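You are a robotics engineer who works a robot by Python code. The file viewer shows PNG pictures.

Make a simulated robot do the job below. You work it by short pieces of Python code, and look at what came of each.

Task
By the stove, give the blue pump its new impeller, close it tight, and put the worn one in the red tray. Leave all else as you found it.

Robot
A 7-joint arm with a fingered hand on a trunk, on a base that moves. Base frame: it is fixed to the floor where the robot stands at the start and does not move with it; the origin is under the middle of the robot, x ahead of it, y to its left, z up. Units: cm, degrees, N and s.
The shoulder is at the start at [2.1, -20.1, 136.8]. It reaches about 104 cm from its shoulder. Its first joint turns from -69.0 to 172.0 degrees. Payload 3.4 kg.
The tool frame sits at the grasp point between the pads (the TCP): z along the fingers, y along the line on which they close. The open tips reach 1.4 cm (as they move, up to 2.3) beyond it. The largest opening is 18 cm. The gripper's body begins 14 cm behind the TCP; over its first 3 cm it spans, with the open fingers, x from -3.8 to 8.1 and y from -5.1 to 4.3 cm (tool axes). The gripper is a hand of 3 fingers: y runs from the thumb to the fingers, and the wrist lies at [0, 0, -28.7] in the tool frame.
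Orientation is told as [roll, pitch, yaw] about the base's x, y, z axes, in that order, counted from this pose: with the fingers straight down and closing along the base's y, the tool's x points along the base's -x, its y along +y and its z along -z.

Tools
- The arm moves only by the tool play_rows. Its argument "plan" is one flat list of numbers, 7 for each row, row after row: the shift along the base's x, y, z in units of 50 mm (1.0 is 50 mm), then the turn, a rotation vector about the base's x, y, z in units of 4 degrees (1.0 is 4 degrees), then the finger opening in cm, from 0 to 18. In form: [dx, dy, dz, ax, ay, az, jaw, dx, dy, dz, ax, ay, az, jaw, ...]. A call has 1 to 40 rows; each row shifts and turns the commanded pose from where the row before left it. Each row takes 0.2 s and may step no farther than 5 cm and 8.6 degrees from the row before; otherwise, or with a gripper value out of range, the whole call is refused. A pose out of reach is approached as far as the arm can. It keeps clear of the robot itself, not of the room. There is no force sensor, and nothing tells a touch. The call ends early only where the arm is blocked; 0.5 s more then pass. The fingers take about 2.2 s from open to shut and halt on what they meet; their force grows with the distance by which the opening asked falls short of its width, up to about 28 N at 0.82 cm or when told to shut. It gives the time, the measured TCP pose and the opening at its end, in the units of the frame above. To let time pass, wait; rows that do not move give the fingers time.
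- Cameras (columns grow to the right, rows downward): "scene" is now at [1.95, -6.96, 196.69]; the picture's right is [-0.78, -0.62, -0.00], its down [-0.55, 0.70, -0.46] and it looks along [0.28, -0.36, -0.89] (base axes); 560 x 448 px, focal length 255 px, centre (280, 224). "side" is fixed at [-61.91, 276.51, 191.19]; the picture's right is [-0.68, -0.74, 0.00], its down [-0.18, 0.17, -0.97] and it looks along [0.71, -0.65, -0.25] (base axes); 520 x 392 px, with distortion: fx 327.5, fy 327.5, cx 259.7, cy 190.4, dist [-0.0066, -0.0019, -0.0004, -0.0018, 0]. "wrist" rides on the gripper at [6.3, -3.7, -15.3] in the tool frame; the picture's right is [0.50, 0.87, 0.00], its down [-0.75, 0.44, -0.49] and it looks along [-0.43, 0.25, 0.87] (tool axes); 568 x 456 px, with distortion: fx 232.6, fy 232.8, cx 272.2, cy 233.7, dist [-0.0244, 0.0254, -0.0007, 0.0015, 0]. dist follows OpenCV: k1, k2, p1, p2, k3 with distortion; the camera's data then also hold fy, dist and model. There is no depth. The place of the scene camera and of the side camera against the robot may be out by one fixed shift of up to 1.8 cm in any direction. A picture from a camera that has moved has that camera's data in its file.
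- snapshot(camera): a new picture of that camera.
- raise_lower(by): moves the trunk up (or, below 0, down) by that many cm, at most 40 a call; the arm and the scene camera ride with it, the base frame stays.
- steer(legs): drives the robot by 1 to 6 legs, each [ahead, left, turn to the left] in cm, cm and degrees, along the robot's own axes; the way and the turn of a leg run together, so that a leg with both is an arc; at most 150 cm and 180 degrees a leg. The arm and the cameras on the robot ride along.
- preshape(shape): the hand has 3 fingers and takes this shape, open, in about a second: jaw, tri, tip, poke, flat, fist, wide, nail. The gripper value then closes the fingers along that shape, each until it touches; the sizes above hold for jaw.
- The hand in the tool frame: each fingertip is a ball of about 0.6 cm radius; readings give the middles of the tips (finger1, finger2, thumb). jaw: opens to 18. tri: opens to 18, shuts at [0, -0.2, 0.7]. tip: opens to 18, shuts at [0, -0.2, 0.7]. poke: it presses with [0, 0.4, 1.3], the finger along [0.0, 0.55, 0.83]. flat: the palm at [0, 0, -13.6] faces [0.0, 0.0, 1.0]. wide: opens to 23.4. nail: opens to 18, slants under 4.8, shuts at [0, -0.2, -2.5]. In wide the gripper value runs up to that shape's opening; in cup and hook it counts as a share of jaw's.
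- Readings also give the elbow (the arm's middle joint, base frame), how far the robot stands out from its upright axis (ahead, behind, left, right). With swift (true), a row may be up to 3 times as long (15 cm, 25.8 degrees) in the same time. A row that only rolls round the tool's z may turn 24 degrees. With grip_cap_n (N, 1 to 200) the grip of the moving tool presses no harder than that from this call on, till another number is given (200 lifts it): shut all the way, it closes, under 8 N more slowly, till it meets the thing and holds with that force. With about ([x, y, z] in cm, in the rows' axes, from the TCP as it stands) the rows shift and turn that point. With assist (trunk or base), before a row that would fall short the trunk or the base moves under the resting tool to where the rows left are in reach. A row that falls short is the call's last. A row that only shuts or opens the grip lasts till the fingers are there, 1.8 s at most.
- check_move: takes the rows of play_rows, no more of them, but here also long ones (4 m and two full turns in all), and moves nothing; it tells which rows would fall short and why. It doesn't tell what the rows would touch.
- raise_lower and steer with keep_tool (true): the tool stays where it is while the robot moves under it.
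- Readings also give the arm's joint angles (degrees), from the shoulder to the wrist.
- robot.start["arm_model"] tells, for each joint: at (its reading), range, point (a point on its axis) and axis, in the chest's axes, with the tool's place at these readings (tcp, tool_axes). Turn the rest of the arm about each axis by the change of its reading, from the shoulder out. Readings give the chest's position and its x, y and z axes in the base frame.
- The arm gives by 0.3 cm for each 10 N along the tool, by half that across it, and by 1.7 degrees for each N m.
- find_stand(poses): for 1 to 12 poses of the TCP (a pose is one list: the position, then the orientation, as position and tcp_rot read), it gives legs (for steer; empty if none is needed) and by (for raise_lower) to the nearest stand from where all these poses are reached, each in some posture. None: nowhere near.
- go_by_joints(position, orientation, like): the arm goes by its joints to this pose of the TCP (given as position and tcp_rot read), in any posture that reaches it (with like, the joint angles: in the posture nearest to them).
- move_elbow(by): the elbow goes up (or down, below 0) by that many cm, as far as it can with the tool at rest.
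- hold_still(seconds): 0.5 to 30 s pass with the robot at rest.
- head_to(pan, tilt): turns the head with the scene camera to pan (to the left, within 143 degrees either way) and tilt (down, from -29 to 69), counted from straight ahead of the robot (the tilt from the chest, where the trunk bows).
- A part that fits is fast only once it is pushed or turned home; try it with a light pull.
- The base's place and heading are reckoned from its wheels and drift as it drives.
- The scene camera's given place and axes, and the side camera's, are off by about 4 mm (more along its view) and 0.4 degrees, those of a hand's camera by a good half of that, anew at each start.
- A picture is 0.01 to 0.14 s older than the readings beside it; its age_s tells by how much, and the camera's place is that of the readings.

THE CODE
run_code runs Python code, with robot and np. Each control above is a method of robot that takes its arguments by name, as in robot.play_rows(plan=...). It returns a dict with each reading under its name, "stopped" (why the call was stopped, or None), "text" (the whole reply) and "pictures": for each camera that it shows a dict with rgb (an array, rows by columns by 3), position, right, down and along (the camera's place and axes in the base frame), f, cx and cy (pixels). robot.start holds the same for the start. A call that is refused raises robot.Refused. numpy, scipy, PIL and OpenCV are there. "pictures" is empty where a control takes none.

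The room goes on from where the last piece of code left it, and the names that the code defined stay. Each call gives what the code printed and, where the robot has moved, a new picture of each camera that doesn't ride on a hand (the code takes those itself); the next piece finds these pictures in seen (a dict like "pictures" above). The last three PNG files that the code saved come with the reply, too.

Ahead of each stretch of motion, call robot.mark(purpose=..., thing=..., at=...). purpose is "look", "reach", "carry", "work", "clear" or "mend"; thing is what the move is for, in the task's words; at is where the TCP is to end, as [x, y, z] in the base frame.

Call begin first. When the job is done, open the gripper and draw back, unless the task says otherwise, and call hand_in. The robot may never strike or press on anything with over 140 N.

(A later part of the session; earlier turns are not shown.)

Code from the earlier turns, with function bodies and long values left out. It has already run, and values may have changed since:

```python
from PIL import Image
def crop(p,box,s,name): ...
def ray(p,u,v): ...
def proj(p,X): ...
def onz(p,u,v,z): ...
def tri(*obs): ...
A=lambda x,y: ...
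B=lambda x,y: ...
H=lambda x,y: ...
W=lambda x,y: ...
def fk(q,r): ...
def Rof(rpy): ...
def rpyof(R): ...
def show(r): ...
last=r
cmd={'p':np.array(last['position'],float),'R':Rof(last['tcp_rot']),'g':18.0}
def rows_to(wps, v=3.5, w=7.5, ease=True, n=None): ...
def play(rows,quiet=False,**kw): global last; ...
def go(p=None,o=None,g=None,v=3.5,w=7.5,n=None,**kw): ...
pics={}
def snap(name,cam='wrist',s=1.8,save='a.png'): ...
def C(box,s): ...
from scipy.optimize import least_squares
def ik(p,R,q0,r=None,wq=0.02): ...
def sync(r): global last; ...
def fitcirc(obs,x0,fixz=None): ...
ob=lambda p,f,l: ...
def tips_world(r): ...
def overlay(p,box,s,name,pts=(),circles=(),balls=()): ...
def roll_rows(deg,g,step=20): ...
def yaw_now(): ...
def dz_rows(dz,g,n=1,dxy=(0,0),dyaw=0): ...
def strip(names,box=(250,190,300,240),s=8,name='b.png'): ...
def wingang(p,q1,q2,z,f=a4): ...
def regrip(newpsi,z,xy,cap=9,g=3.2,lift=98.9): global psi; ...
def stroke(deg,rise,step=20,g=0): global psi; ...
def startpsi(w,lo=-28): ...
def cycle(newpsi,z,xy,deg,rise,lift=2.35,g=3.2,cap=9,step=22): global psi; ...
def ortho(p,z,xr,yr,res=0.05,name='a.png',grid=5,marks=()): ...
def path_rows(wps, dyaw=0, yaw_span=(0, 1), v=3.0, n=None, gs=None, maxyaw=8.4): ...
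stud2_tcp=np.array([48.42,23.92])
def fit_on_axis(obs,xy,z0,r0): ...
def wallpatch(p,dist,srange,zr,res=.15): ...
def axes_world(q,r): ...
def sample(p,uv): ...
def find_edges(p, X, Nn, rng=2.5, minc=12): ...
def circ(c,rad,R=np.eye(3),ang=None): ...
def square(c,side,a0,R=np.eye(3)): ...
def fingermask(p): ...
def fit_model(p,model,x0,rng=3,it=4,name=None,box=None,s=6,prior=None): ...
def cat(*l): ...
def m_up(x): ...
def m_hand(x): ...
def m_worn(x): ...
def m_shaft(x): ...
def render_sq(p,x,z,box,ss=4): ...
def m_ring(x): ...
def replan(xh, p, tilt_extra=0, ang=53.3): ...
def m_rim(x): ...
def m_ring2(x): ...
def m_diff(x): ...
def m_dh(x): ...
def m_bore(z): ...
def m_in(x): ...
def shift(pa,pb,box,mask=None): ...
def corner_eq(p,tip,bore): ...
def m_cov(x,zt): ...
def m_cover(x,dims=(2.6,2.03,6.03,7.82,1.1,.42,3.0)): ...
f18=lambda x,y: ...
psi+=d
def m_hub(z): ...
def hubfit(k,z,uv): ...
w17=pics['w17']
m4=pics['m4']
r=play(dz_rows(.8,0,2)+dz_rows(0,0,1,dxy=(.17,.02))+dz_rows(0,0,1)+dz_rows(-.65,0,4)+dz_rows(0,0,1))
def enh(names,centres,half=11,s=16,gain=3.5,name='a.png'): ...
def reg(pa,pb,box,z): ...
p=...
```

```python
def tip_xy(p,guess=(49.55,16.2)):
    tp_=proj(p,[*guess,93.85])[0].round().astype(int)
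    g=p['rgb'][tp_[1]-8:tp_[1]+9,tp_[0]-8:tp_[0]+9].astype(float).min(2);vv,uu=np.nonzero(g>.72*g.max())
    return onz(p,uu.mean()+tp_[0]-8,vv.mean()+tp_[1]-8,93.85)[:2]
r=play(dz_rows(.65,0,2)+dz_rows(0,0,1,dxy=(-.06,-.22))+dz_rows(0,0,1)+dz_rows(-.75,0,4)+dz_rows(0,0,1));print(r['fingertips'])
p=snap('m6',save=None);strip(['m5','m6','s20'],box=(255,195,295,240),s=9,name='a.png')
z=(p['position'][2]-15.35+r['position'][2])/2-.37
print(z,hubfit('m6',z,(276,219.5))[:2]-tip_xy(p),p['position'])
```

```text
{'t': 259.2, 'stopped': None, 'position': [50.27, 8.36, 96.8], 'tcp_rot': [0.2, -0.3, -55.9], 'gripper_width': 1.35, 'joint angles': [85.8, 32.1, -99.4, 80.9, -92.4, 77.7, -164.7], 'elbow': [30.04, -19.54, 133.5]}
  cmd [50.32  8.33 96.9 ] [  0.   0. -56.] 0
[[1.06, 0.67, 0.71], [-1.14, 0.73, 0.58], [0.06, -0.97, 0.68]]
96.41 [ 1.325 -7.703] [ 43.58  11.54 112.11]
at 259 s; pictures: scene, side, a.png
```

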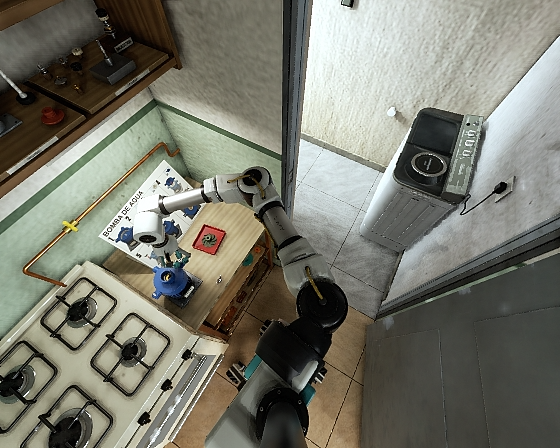

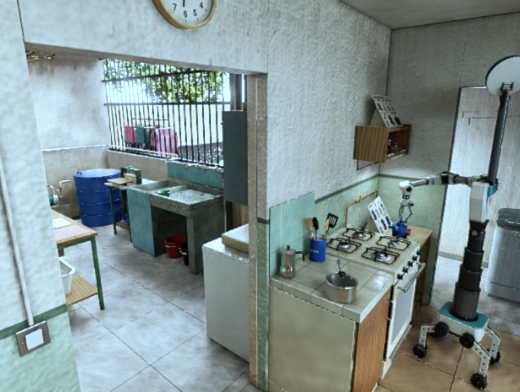

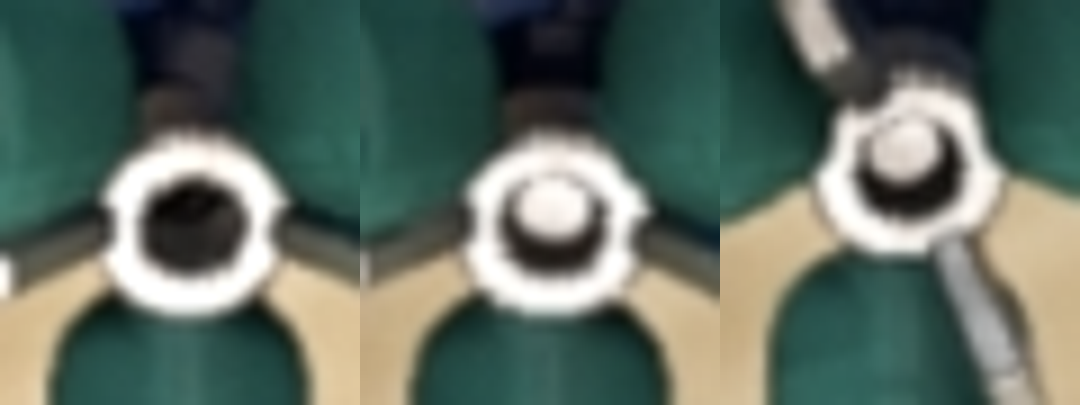

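```python
def about_rows(axis_xy,deg,dz,g=0,step=8.4):
    n=int(np.ceil(abs(deg)/step));off=cmd['p'][:2]-axis_xy;rows=[];prev=off
    for i in range(1,n+1):
        a_=np.radians(deg*i/n);cur=np.array([[np.cos(a_),-np.sin(a_)],[np.sin(a_),np.cos(a_)]])@off
        rows.append([*((cur-prev)/5),dz[i-1]/5 if np.ndim(dz) else dz/n/5,0,0,deg/n/4,g]);prev=cur
    return rows
N1=np.array([50.67,8.39])
robot.mark(purpose='work',thing='near wing nut',at=[*N1,96.5])
dzs=np.r_[np.full(3,-.08),np.full(36,-.1/36)]
r=play(about_rows(N1,-327,dzs));psi-=327;print(r['fingertips'])
p=snap('m7',save=None);strip(['m6','m7'],box=(240,185,310,250),s=8,name='a.png')
```

```text
{'t': 267.6, 'stopped': None, 'position': [50.33, 8.27, 96.51], 'tcp_rot': [0.1, -0.2, -22.4], 'gripper_width': 1.38, 'joint angles': [81.5, 32.6, -93.5, 80.5, -96.4, 80.7, 161.3], 'elbow': [29.44, -19.71, 131.64]}
  cmd [50.41  8.15 96.56] [  0.   0. -23.] 0
[[0.88, 0.72, 0.52], [-1.18, 0.86, 0.7], [0.06, -0.97, 0.68]]
at 268 s; pictures: scene, side, a.png
```

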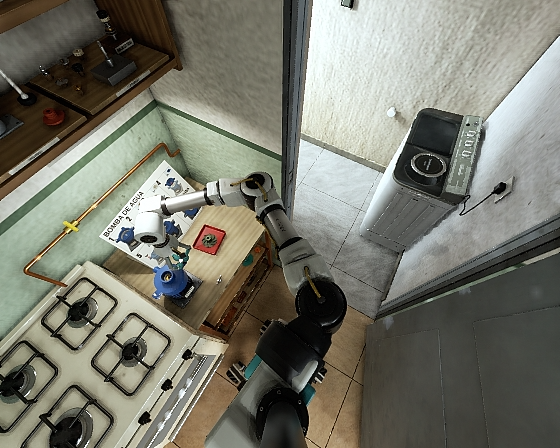

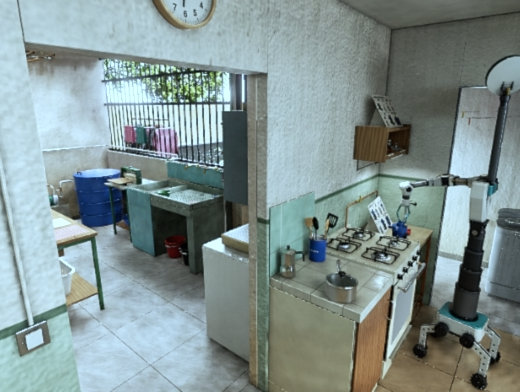

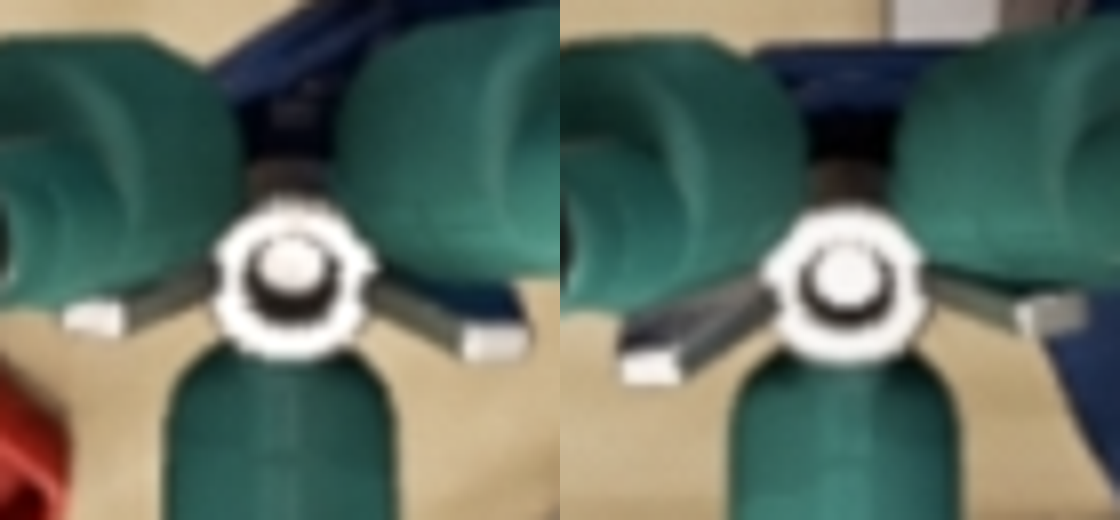

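```python
f8=C((240,185),8)
wa=wingang(pics['m7'],(650-560,367),(1055-560,315),97.1,f8);print(wa)
def toppsi(w,hi=306): return hi-((hi-w)%60)
N1=np.array([50.64,8.40])
ps=toppsi(wa[0]);print(ps)
k1=cycle(ps,96.6,N1,-24-ps,-.15,step=23.5)
strip([k1],box=(240,185,310,250),s=8,name='a.png')
ps=toppsi(-24+5);print(ps)
k2=cycle(ps,96.5,N1,-24-ps,-.15,step=23.5)
strip([k1,k2],box=(240,185,310,250),s=8,name='a.png')
```

```text
(np.float64(105.8), array([50.85,  8.55, 97.1 ]), np.float64(3.67))
285.8
s95 t 278.2 grip [50.61, 8.51, 96.63] 1.17 end [50.77, 8.56, 96.49] 1.21 cmd [50.64  8.4  96.45] J7 162.0 [0.2, -0.2, -23.5] [[0.94, 0.62, 0.74], [-0.98, 0.6, 0.73], [-0.06, -1.24, 0.75]]
281
s97 t 288.6 grip [50.53, 8.36, 96.38] 1.02 end [50.69, 8.46, 96.25] 1.07 cmd [50.64  8.4  96.35] J7 161.7 [0.1, 0.0, -23.6] [[1.12, 0.61, 0.82], [-1.04, 0.62, 0.8], [0.0, -1.22, 0.79]]
at 289 s; pictures: scene, side, a.png
```

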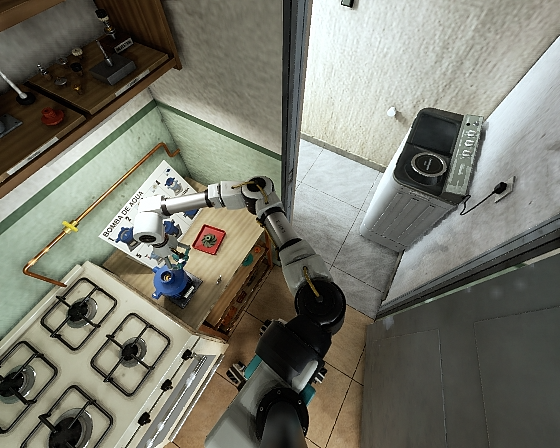

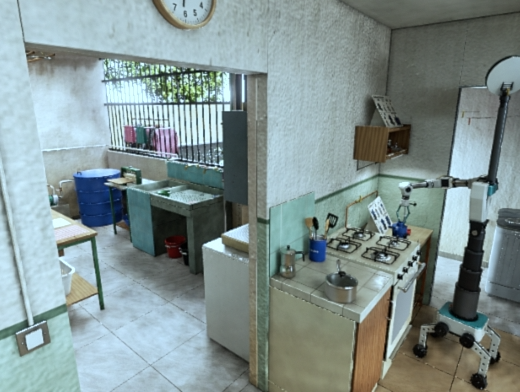

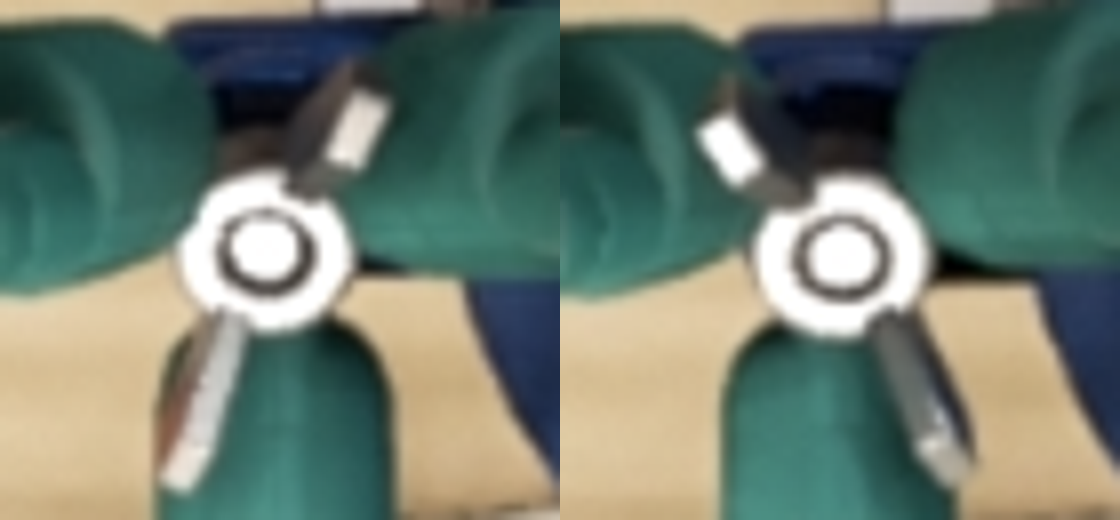

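```python
wa=wingang(pics[k2],(730-560,150),(940-560,450),96.9,f8);print(wa)
ps=toppsi(wa[0]);print(ps)
k3=cycle(ps,96.42,N1,-24-ps,-.1,step=22)
strip([k2,k3],box=(240,185,310,250),s=8,name='a.png')
```

```text
(np.float64(38.6), array([50.86,  8.57, 96.9 ]), np.float64(3.51))
278.6
s99 t 298.9 grip [50.7, 8.45, 96.32] 1.24 end [50.47, 8.43, 96.22] 1.3 cmd [50.64  8.4  96.32] J7 161.8 [0.2, 0.0, -23.9] [[0.94, 0.63, 0.66], [-1.25, 0.6, 0.66], [0.01, -1.27, 0.73]]
at 299 s; pictures: scene, side, a.png
```

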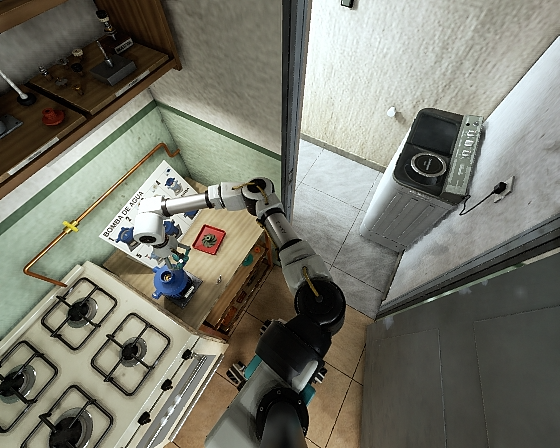

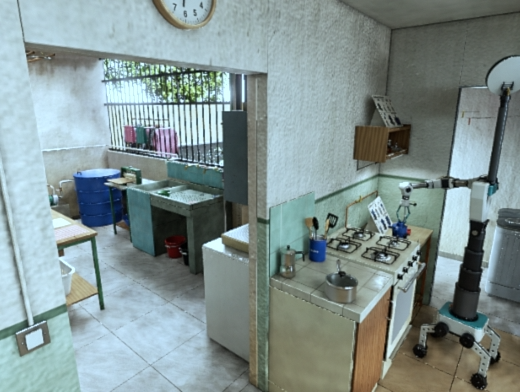

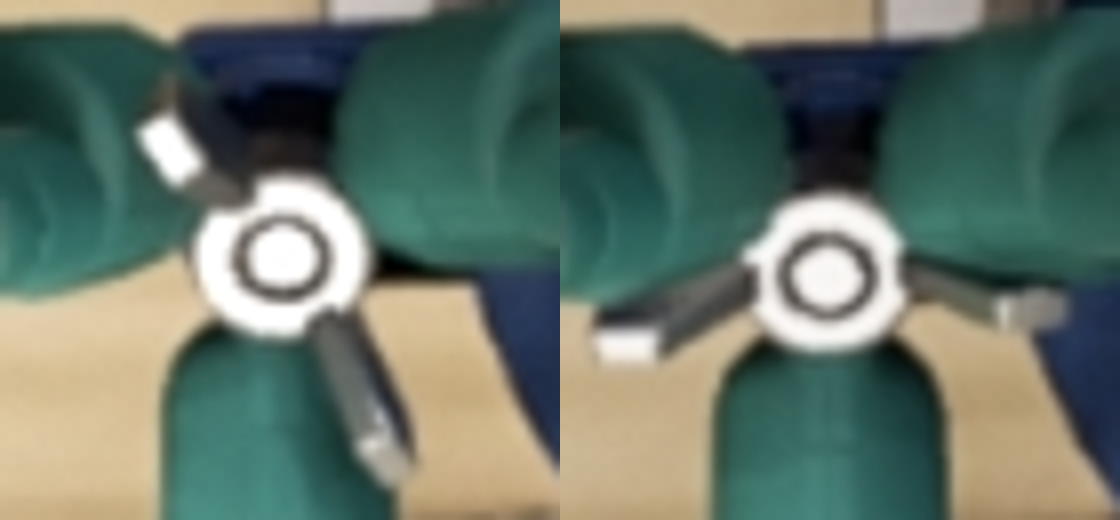

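```python
wa=wingang(pics[k3],(628-560,345),(1030-560,310),96.85,f8);print(wa)
ps=toppsi(wa[0]);print(ps)
k4=cycle(ps,96.35,N1,-200,-.06,step=20,cap=12)
strip([k3,k4],box=(240,185,310,250),s=8,name='a.png');print(psi,last['tcp_rot'])
```

```text
(np.float64(101.7), array([50.74,  8.59, 96.85]), np.float64(3.59))
281.7
s101 t 308.2 grip [50.63, 8.6, 96.28] 1.47 end [50.55, 8.47, 96.28] 1.34 cmd [50.64  8.4  96.29] J7 55.7 [0.2, 0.1, 82.3] [[1.0, 0.55, 0.67], [-0.87, 0.68, 0.67], [0.03, -1.2, 0.7]]
81.69999999999999 [0.2, 0.1, 82.3]
at 308 s; pictures: scene, side, a.png
```

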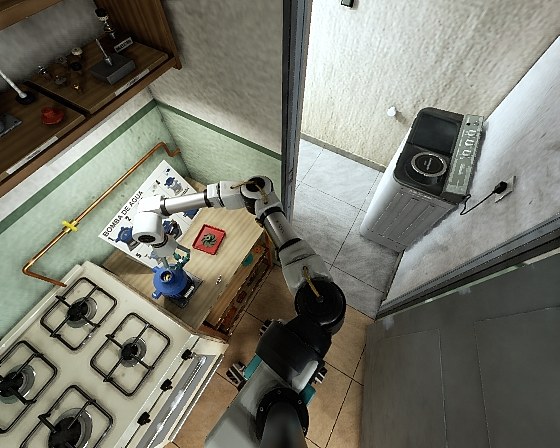

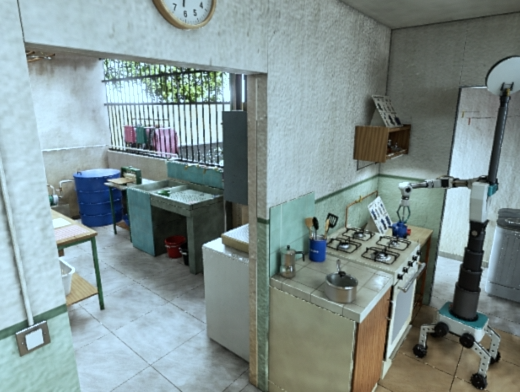

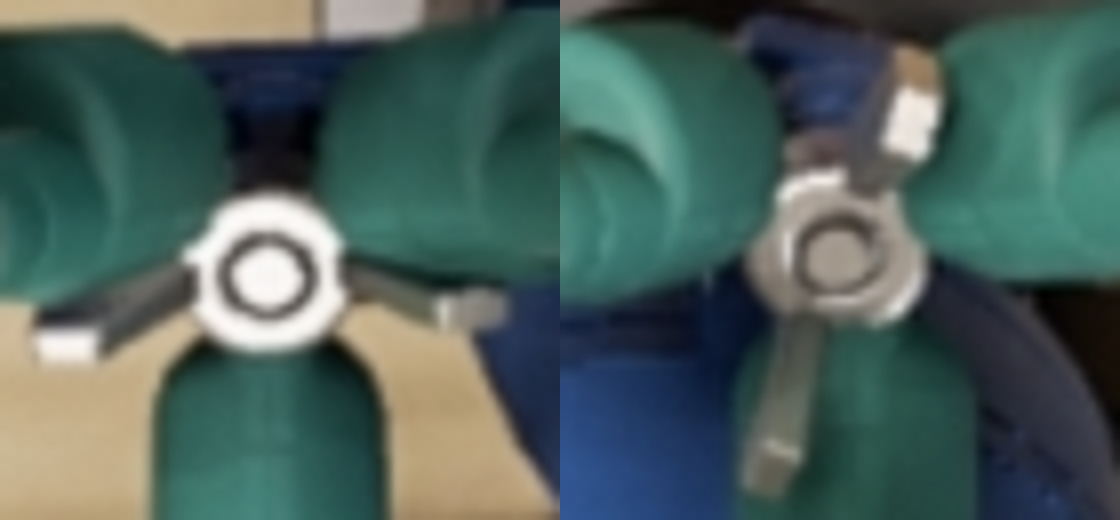

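```python
print(wingang(pics[k4],(912-560,122),(775-560,468),96.8,f8),psi)
r=stroke(-25,-.01,step=9)
snap('t1',save=None);strip([k4,'t1'],box=(240,185,310,250),s=8,name='a.png')
```

```text
(np.float64(93.1), array([50.5 ,  8.46, 96.8 ]), np.float64(3.62)) 81.69999999999999
{'t': 309.4, 'stopped': None, 'position': [50.57, 8.46, 96.28], 'tcp_rot': [0.3, -0.1, 57.3], 'gripper_width': 1.44, 'joint angles': [77.9, 32.0, -88.2, 79.1, -99.2, 83.5, 80.3], 'elbow': [29.21, -19.55, 129.98]}
  cmd [50.64  8.4  96.28] [ 0.   0.  56.7] 0
[[1.05, 0.72, 0.66], [-0.87, 0.68, 0.67], [0.0, -1.22, 0.55]]
at 309 s; pictures: scene, side, a.png
```

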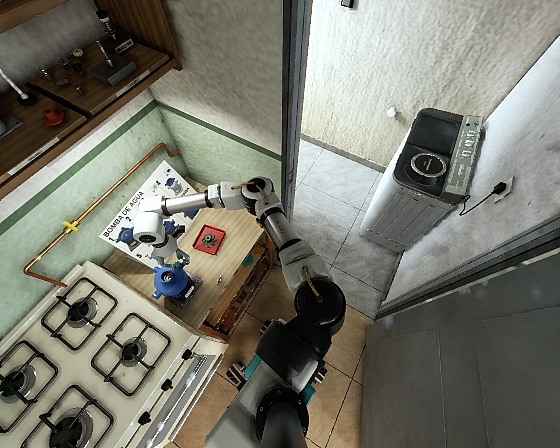

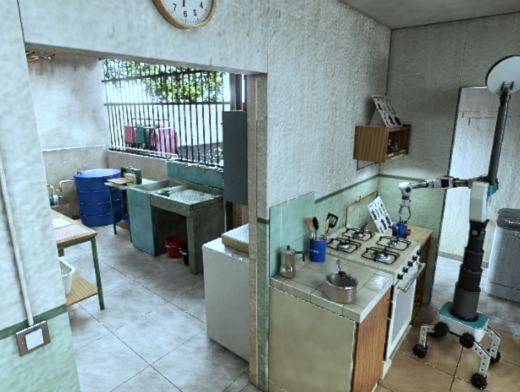

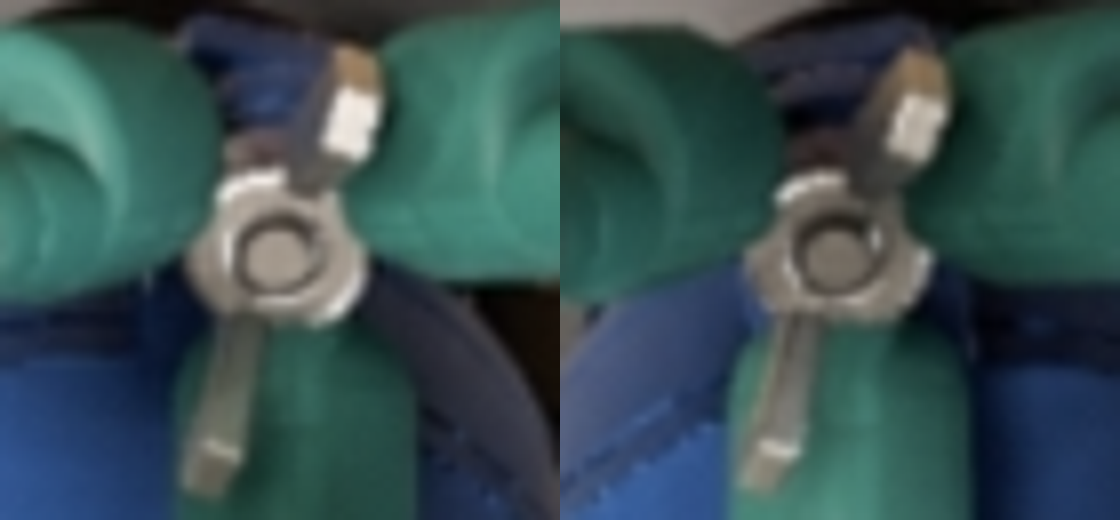

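```python
print(wingang(pics['t1'],(917-560,125),(770-560,467),96.8,f8),psi)
r=stroke(-25,-.01,step=9)
snap('t2',save=None);strip(['t1','t2'],box=(240,185,310,250),s=8,name='a.png')
```

```text
(np.float64(66.5), array([50.51,  8.53, 96.8 ]), np.float64(3.61)) 56.69999999999999
{'t': 310.6, 'stopped': None, 'position': [50.64, 8.48, 96.18], 'tcp_rot': [0.3, -0.1, 32.3], 'gripper_width': 1.5, 'joint angles': [77.1, 32.0, -86.9, 79.1, -100.0, 84.1, 105.2], 'elbow': [29.01, -19.55, 129.55]}
  cmd [50.64  8.4  96.27] [ 0.   0.  31.7] 0
[[1.03, 0.64, 0.7], [-0.8, 0.71, 0.66], [0.0, -1.22, 0.55]]
at 311 s; pictures: scene, side, a.png
```

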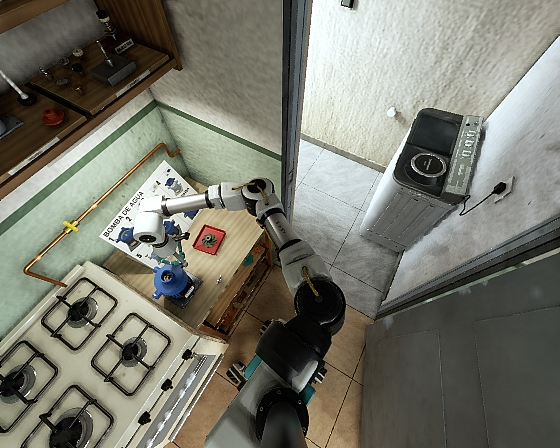

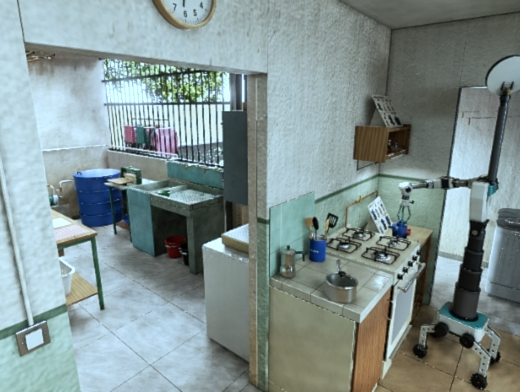

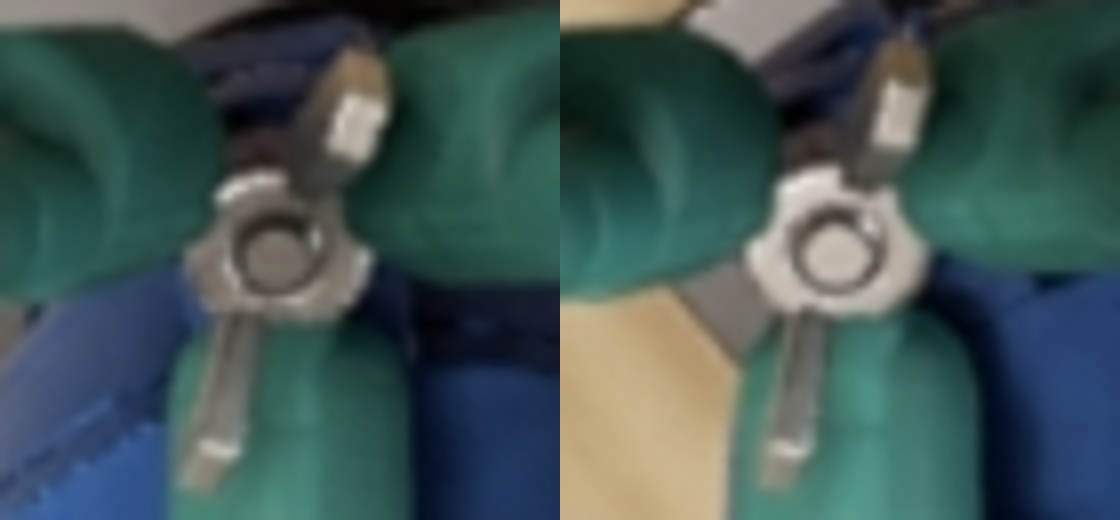

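```python
print(wingang(pics['t2'],(898-560,117),(788-560,465),96.8,f8),psi)
r=stroke(-20,0,step=7)
snap('t3',save=None);strip(['t2','t3'],box=(240,185,310,250),s=8,name='a.png')
```

```text
(np.float64(46.8), array([50.36,  8.62, 96.8 ]), np.float64(3.52)) 31.69999999999999
{'t': 311.9, 'stopped': None, 'position': [50.4, 8.58, 96.26], 'tcp_rot': [0.2, 0.2, 12.5], 'gripper_width': 1.5, 'joint angles': [76.4, 32.1, -85.8, 79.4, -100.8, 84.8, 125.2], 'elbow': [29.25, -19.45, 129.11]}
  cmd [50.64  8.4  96.27] [ 0.   0.  11.7] 0
[[1.02, 0.54, 0.62], [-0.75, 0.78, 0.57], [0.0, -1.22, 0.55]]
at 312 s; pictures: scene, side, a.png
```

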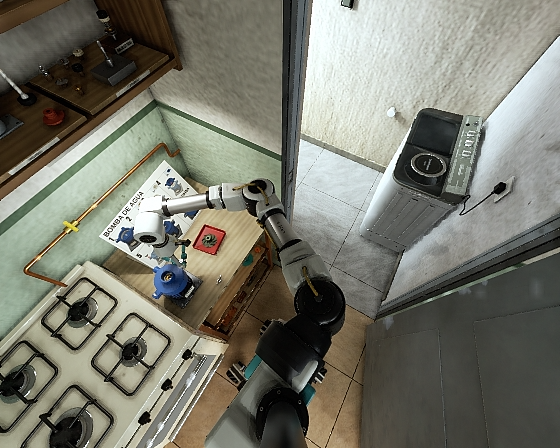

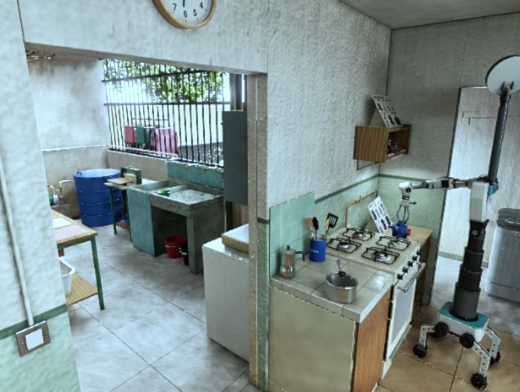

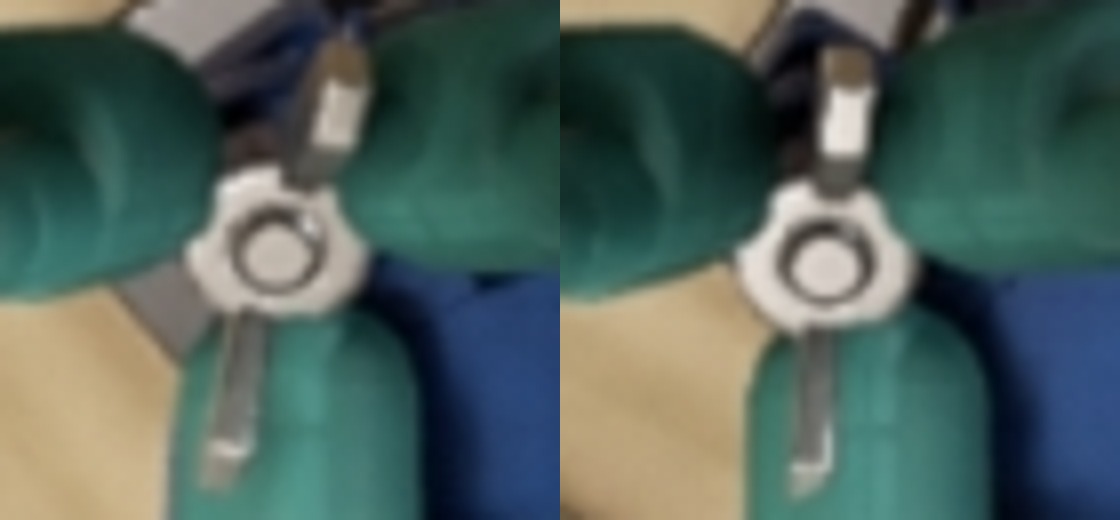

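```python
print(wingang(pics['t3'],(846-560,122),(811-560,478),96.8,f8),psi)
r=play(roll_rows(-12,0,6)+dz_rows(0,0,1),grip_cap_n=16);psi-=12;print(r['fingertips'])
snap('t4',save=None);strip(['t3','t4'],box=(240,185,310,250),s=8,name='a.png')
```

```text
(np.float64(37.4), array([50.63,  8.71, 96.8 ]), np.float64(3.54)) 11.699999999999989
{'t': 313.1, 'stopped': None, 'position': [50.45, 8.6, 96.13], 'tcp_rot': [0.1, 0.3, 0.5], 'gripper_width': 1.49, 'joint angles': [76.0, 32.0, -85.2, 79.4, -101.3, 85.3, 137.2], 'elbow': [29.01, -19.43, 128.74]}
  cmd [50.64  8.4  96.27] [ 0.   0.  -0.3] 0
[[0.6, 0.43, 0.48], [-0.92, 0.52, 0.55], [0.01, -1.1, 0.55]]
at 313 s; pictures: scene, side, a.png
```

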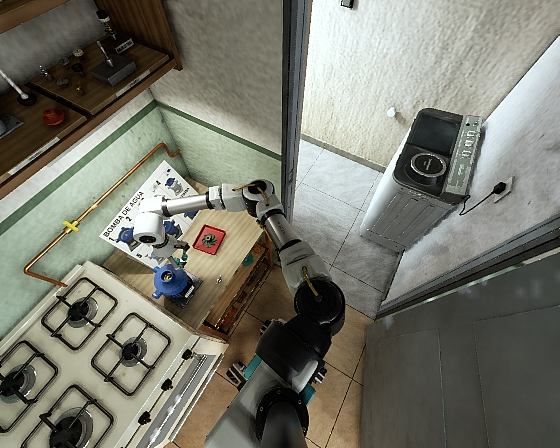

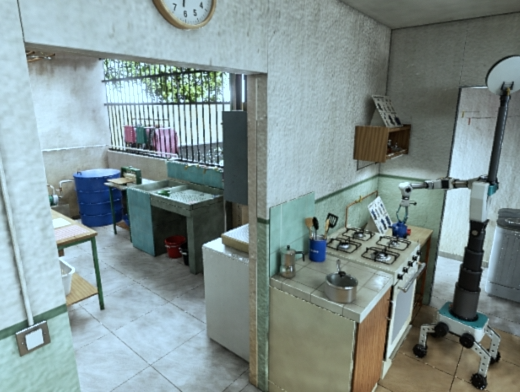

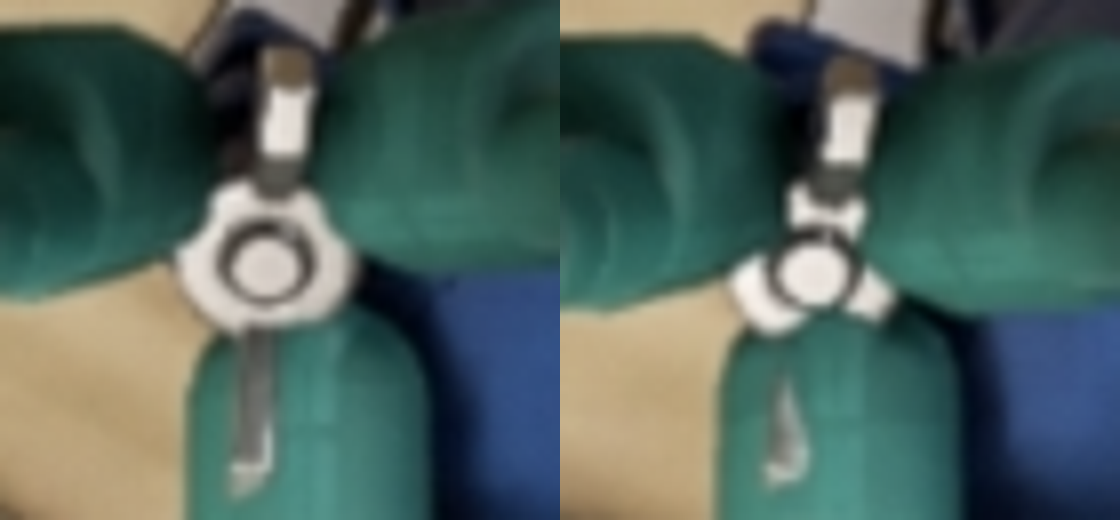

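```python
print(wingang(pics['t4'],(850-560,130),(786-560,470),96.8,f8),psi)
r=play(roll_rows(-25,0,13)+dz_rows(0,0,1));psi-=25;print(r['fingertips'])
snap('t5',save=None);strip(['t4','t5'],box=(240,185,310,250),s=8,name='a.png')
```

```text
(np.float64(20.9), array([50.58,  8.7 , 96.8 ]), np.float64(3.41)) -0.30000000000001137
{'t': 314.4, 'stopped': None, 'position': [50.46, 8.7, 96.14], 'tcp_rot': [0.0, 0.2, -24.5], 'gripper_width': 1.39, 'joint angles': [75.7, 32.0, -84.7, 79.4, -101.5, 85.3, 162.1], 'elbow': [29.04, -19.47, 128.78]}
  cmd [50.64  8.4  96.27] [  0.    0.  -25.3] 0
[[0.59, 0.45, 0.58], [-0.79, 0.55, 0.52], [0.01, -1.1, 0.55]]
at 314 s; pictures: scene, side, a.png
```

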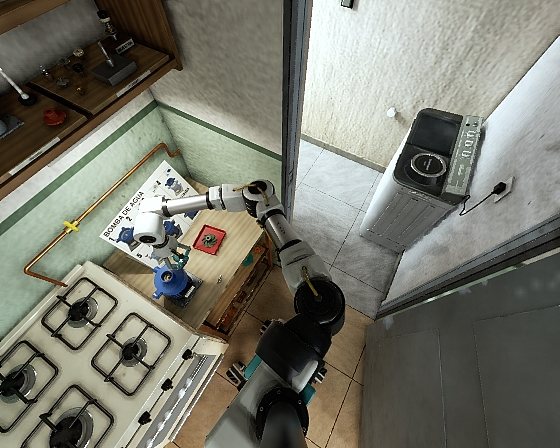

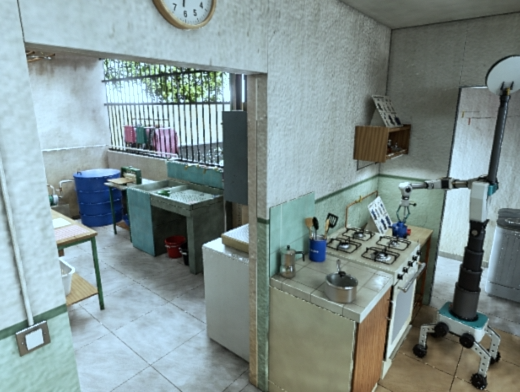

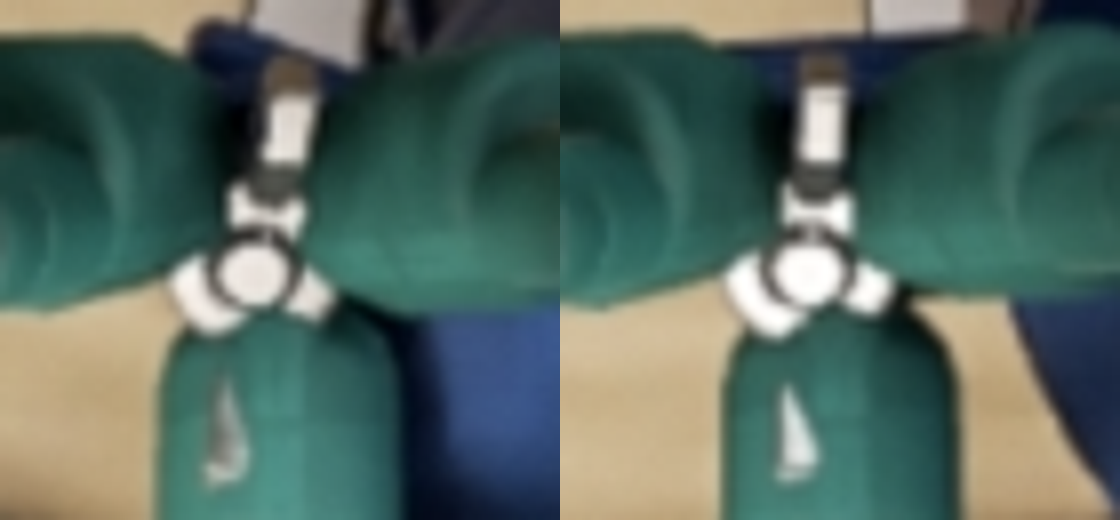

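```python
wa=wingang(pics['t5'],(822-560,125),(797-560,468),96.8,f8);print(wa)
N1=np.array([50.58,8.47])
ps=toppsi(wa[0]);print(ps)
k5=cycle(ps,96.6,N1,-60,-.02,step=15,cap=10,g=3.3)
kg='g%d'%(int(k5[1:])-1)
strip([kg,k5],box=(240,185,310,250),s=8,name='a.png');print(psi,last['tcp_rot'])
```

```text
(np.float64(1.6), array([50.68,  8.59, 96.8 ]), np.float64(3.38))
301.6
s108 t 322.4 grip [50.7, 8.49, 96.44] 1.27 end [50.15, 8.02, 96.4] 1.07 cmd [50.58  8.47 96.58] J7 -104.1 [-0.2, -0.3, -117.2] [[1.76, 0.41, 0.81], [-0.62, -0.21, 0.51], [-0.04, -0.8, 0.6]]
241.60000000000002 [-0.2, -0.3, -117.2]
at 322 s; pictures: scene, side, a.png
```

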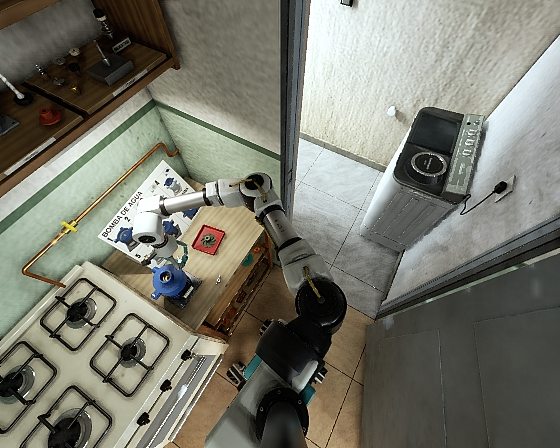

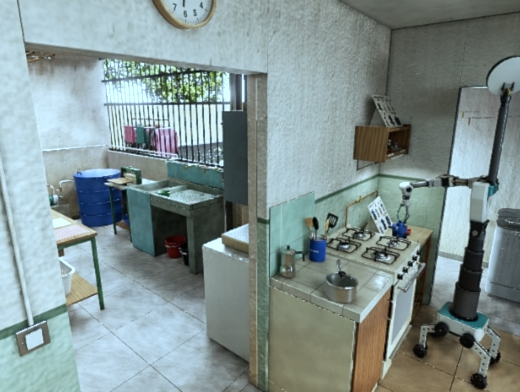

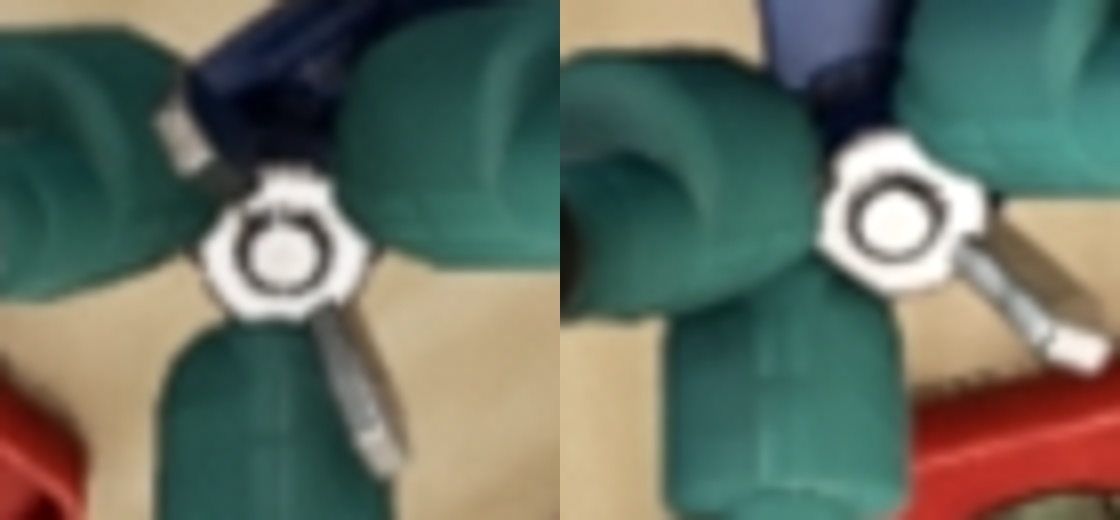

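```python
p=pics[k5]
A1=onz(p,*f8(893-560,212),95.9);A2=onz(p,*f8(1077-560,348),96.8);print('wing',np.degrees(np.arctan2(*(A2-A1)[1::-1]))%180,A1,A2)
r=play(roll_rows(8,0,8)+[[0,0,0,0,0,0,3.3],[0,0,0,0,0,0,3.3]]);psi+=8
p=snap('t6',save=None);overlay(p,(190,110,370,290),5.5,'a.png',pts=[[50.7,8.5,96]],circles=[([49.6,16.2,94.75],6.04)])
strip(['w5','w23','t6'],box=(257,198,291,232),s=13,name='b.png')
```

```text
wing 153.4053166808277 [50.809  8.342 95.9  ] [52.52   7.486 96.8  ]
{'t': 324.5, 'stopped': None, 'position': [50.65, 8.71, 96.46], 'tcp_rot': [-0.1, 0.0, -109.8], 'gripper_width': 3.43, 'joint angles': [81.3, 31.9, -92.7, 79.6, -96.3, 81.6, -111.6], 'elbow': [29.41, -19.45, 131.28]}
  cmd [50.58  8.47 96.58] [   0.     0.  -110.4] 3.3
at 324 s; pictures: scene, side, a.png, b.png
```

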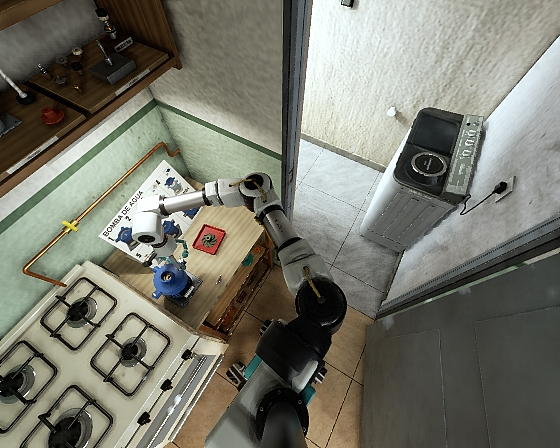

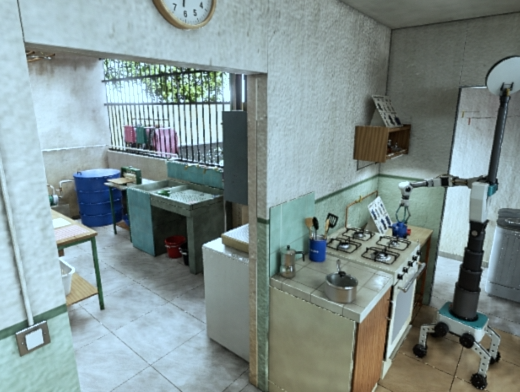

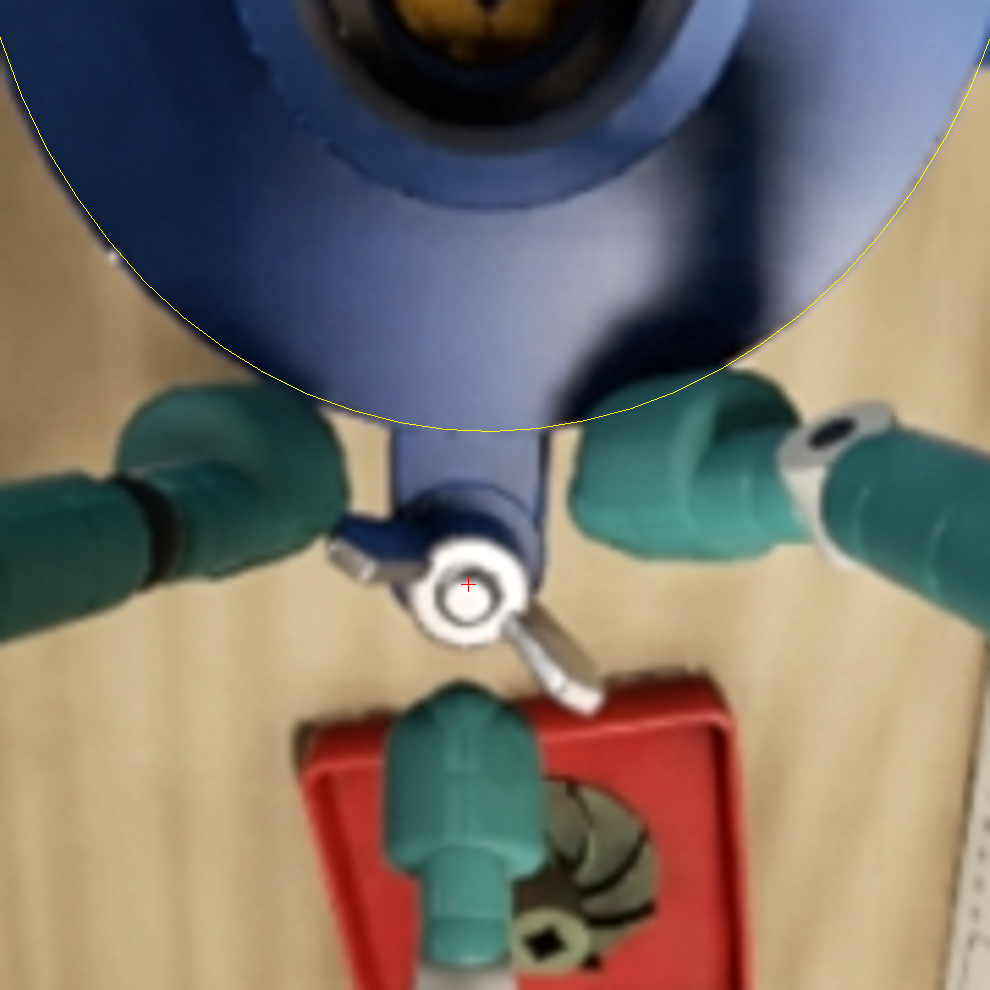

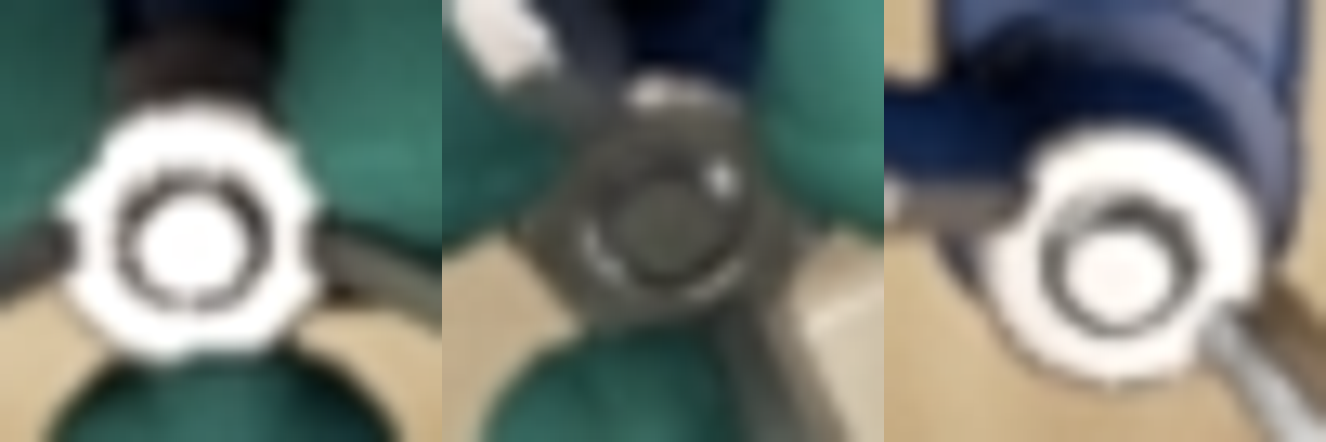

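```python
print('near wing',wingang(pics['t6'],(355,560),(578,695),96.8,C((190,110),5.5)))
wa=wingang(pics['n4'],(296,265),(309,314),81.97,f18);print(wa)
robot.mark(purpose='clear',thing='near wing nut',at=[50.58,8.47,100])
play(dz_rows(2.8,3.3,2),quiet=True)
robot.mark(purpose='reach',thing='second wing nut',at=[38.2,3.5,81.5])
d=293-psi
rows=path_rows([[48.5,7,100.3],[40,3.5,98],[38.2,3.4,92],[38.2,3.45,85]],dyaw=d,yaw_span=(0,.6),v=3.2)
r=play(rows);psi+=d
p=snap('m8',save=None);overlay(p,(190,140,370,300),6,'a.png',pts=[[38.2,3.45,81.08]])
```

```text
near wing (np.float64(156.2), array([50.77,  8.23, 96.8 ]), np.float64(3.55))
(np.float64(106.8), array([38.05,  3.76, 81.97]), np.float64(3.91))
{'t': 327.9, 'stopped': None, 'position': [38.22, 3.56, 84.93], 'tcp_rot': [0.2, -0.2, -66.4], 'gripper_width': 3.33, 'joint angles': [72.3, 43.6, -100.5, 98.3, -107.5, 69.9, -144.3], 'elbow': [24.17, -26.25, 127.29]}
  cmd [38.2   3.45 85.  ] [  0.   0. -67.] 3.3
at 328 s; pictures: scene, side, a.png
```

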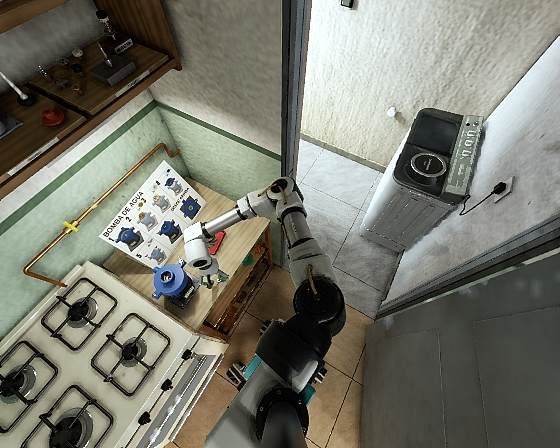

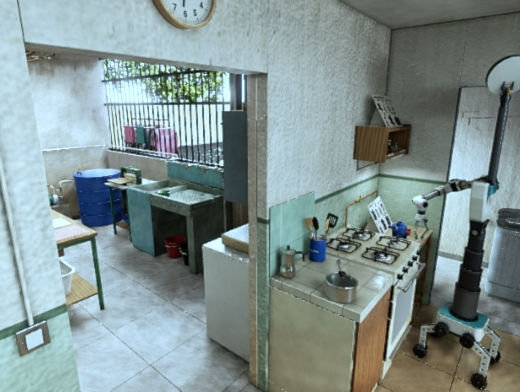

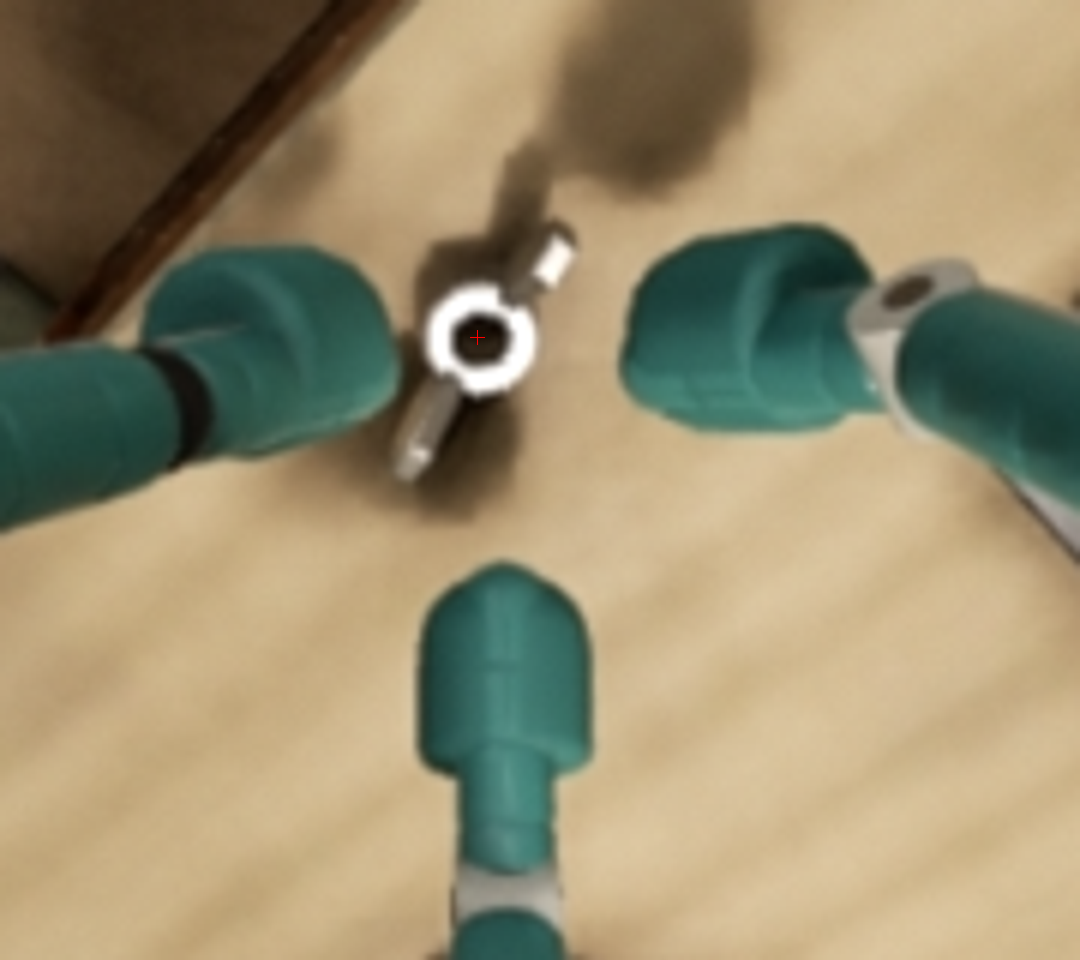

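```python
play(path_rows([[38.14,3.38,81.55]],dyaw=-2,v=1.5,gs=([0,1],[3.3,3.2])),quiet=True);psi-=2
r=play([[0,0,0,0,0,0,0],[0,0,0,0,0,0,0]],grip_cap_n=9);print(r['fingertips'])
snap('m9',save=None)
robot.mark(purpose='carry',thing='second wing nut',at=[48.4,23.9,96.8])
d=316-psi
rows=path_rows([[38.14,3.4,87],[38.5,4.5,97],[43,14,101.6],[47.9,23,101.2],[48.4,23.9,100]],dyaw=d,yaw_span=(.4,.95),v=3.2)
r=play(rows);psi+=d;print(r['fingertips'])
p=snap('m10',save=None);overlay(p,(160,140,330,270),6,'a.png',pts=[[*stud2_tcp,96.0]]);strip(['m9','m10','s37'],box=(240,180,310,250),s=6)
```

```text
{'t': 331.0, 'stopped': None, 'position': [38.15, 3.33, 81.46], 'tcp_rot': [0.1, 0.1, -68.5], 'gripper_width': 1.35, 'joint angles': [69.1, 42.4, -101.1, 95.1, -109.3, 67.0, -143.1], 'elbow': [24.01, -25.59, 125.69]}
  cmd [38.14  3.38 81.55] [  0.   0. -69.] 0
[[0.98, 0.68, 0.7], [-1.11, 0.69, 0.72], [-0.04, -1.19, 0.73]]
{'t': 334.6, 'stopped': None, 'position': [48.36, 23.9, 100.01], 'tcp_rot': [0.4, 0.0, -43.6], 'gripper_width': 1.32, 'joint angles': [84.1, 14.3, -92.8, 74.1, -94.8, 84.0, -166.0], 'elbow': [33.48, -8.14, 132.81]}
  cmd [ 48.4  23.9 100. ] [  0.   0. -44.] 0.0
[[0.99, 0.57, 0.72], [-1.25, 0.6, 0.65], [-0.04, -1.19, 0.73]]
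at 335 s; pictures: scene, side, a.png, b.png
```

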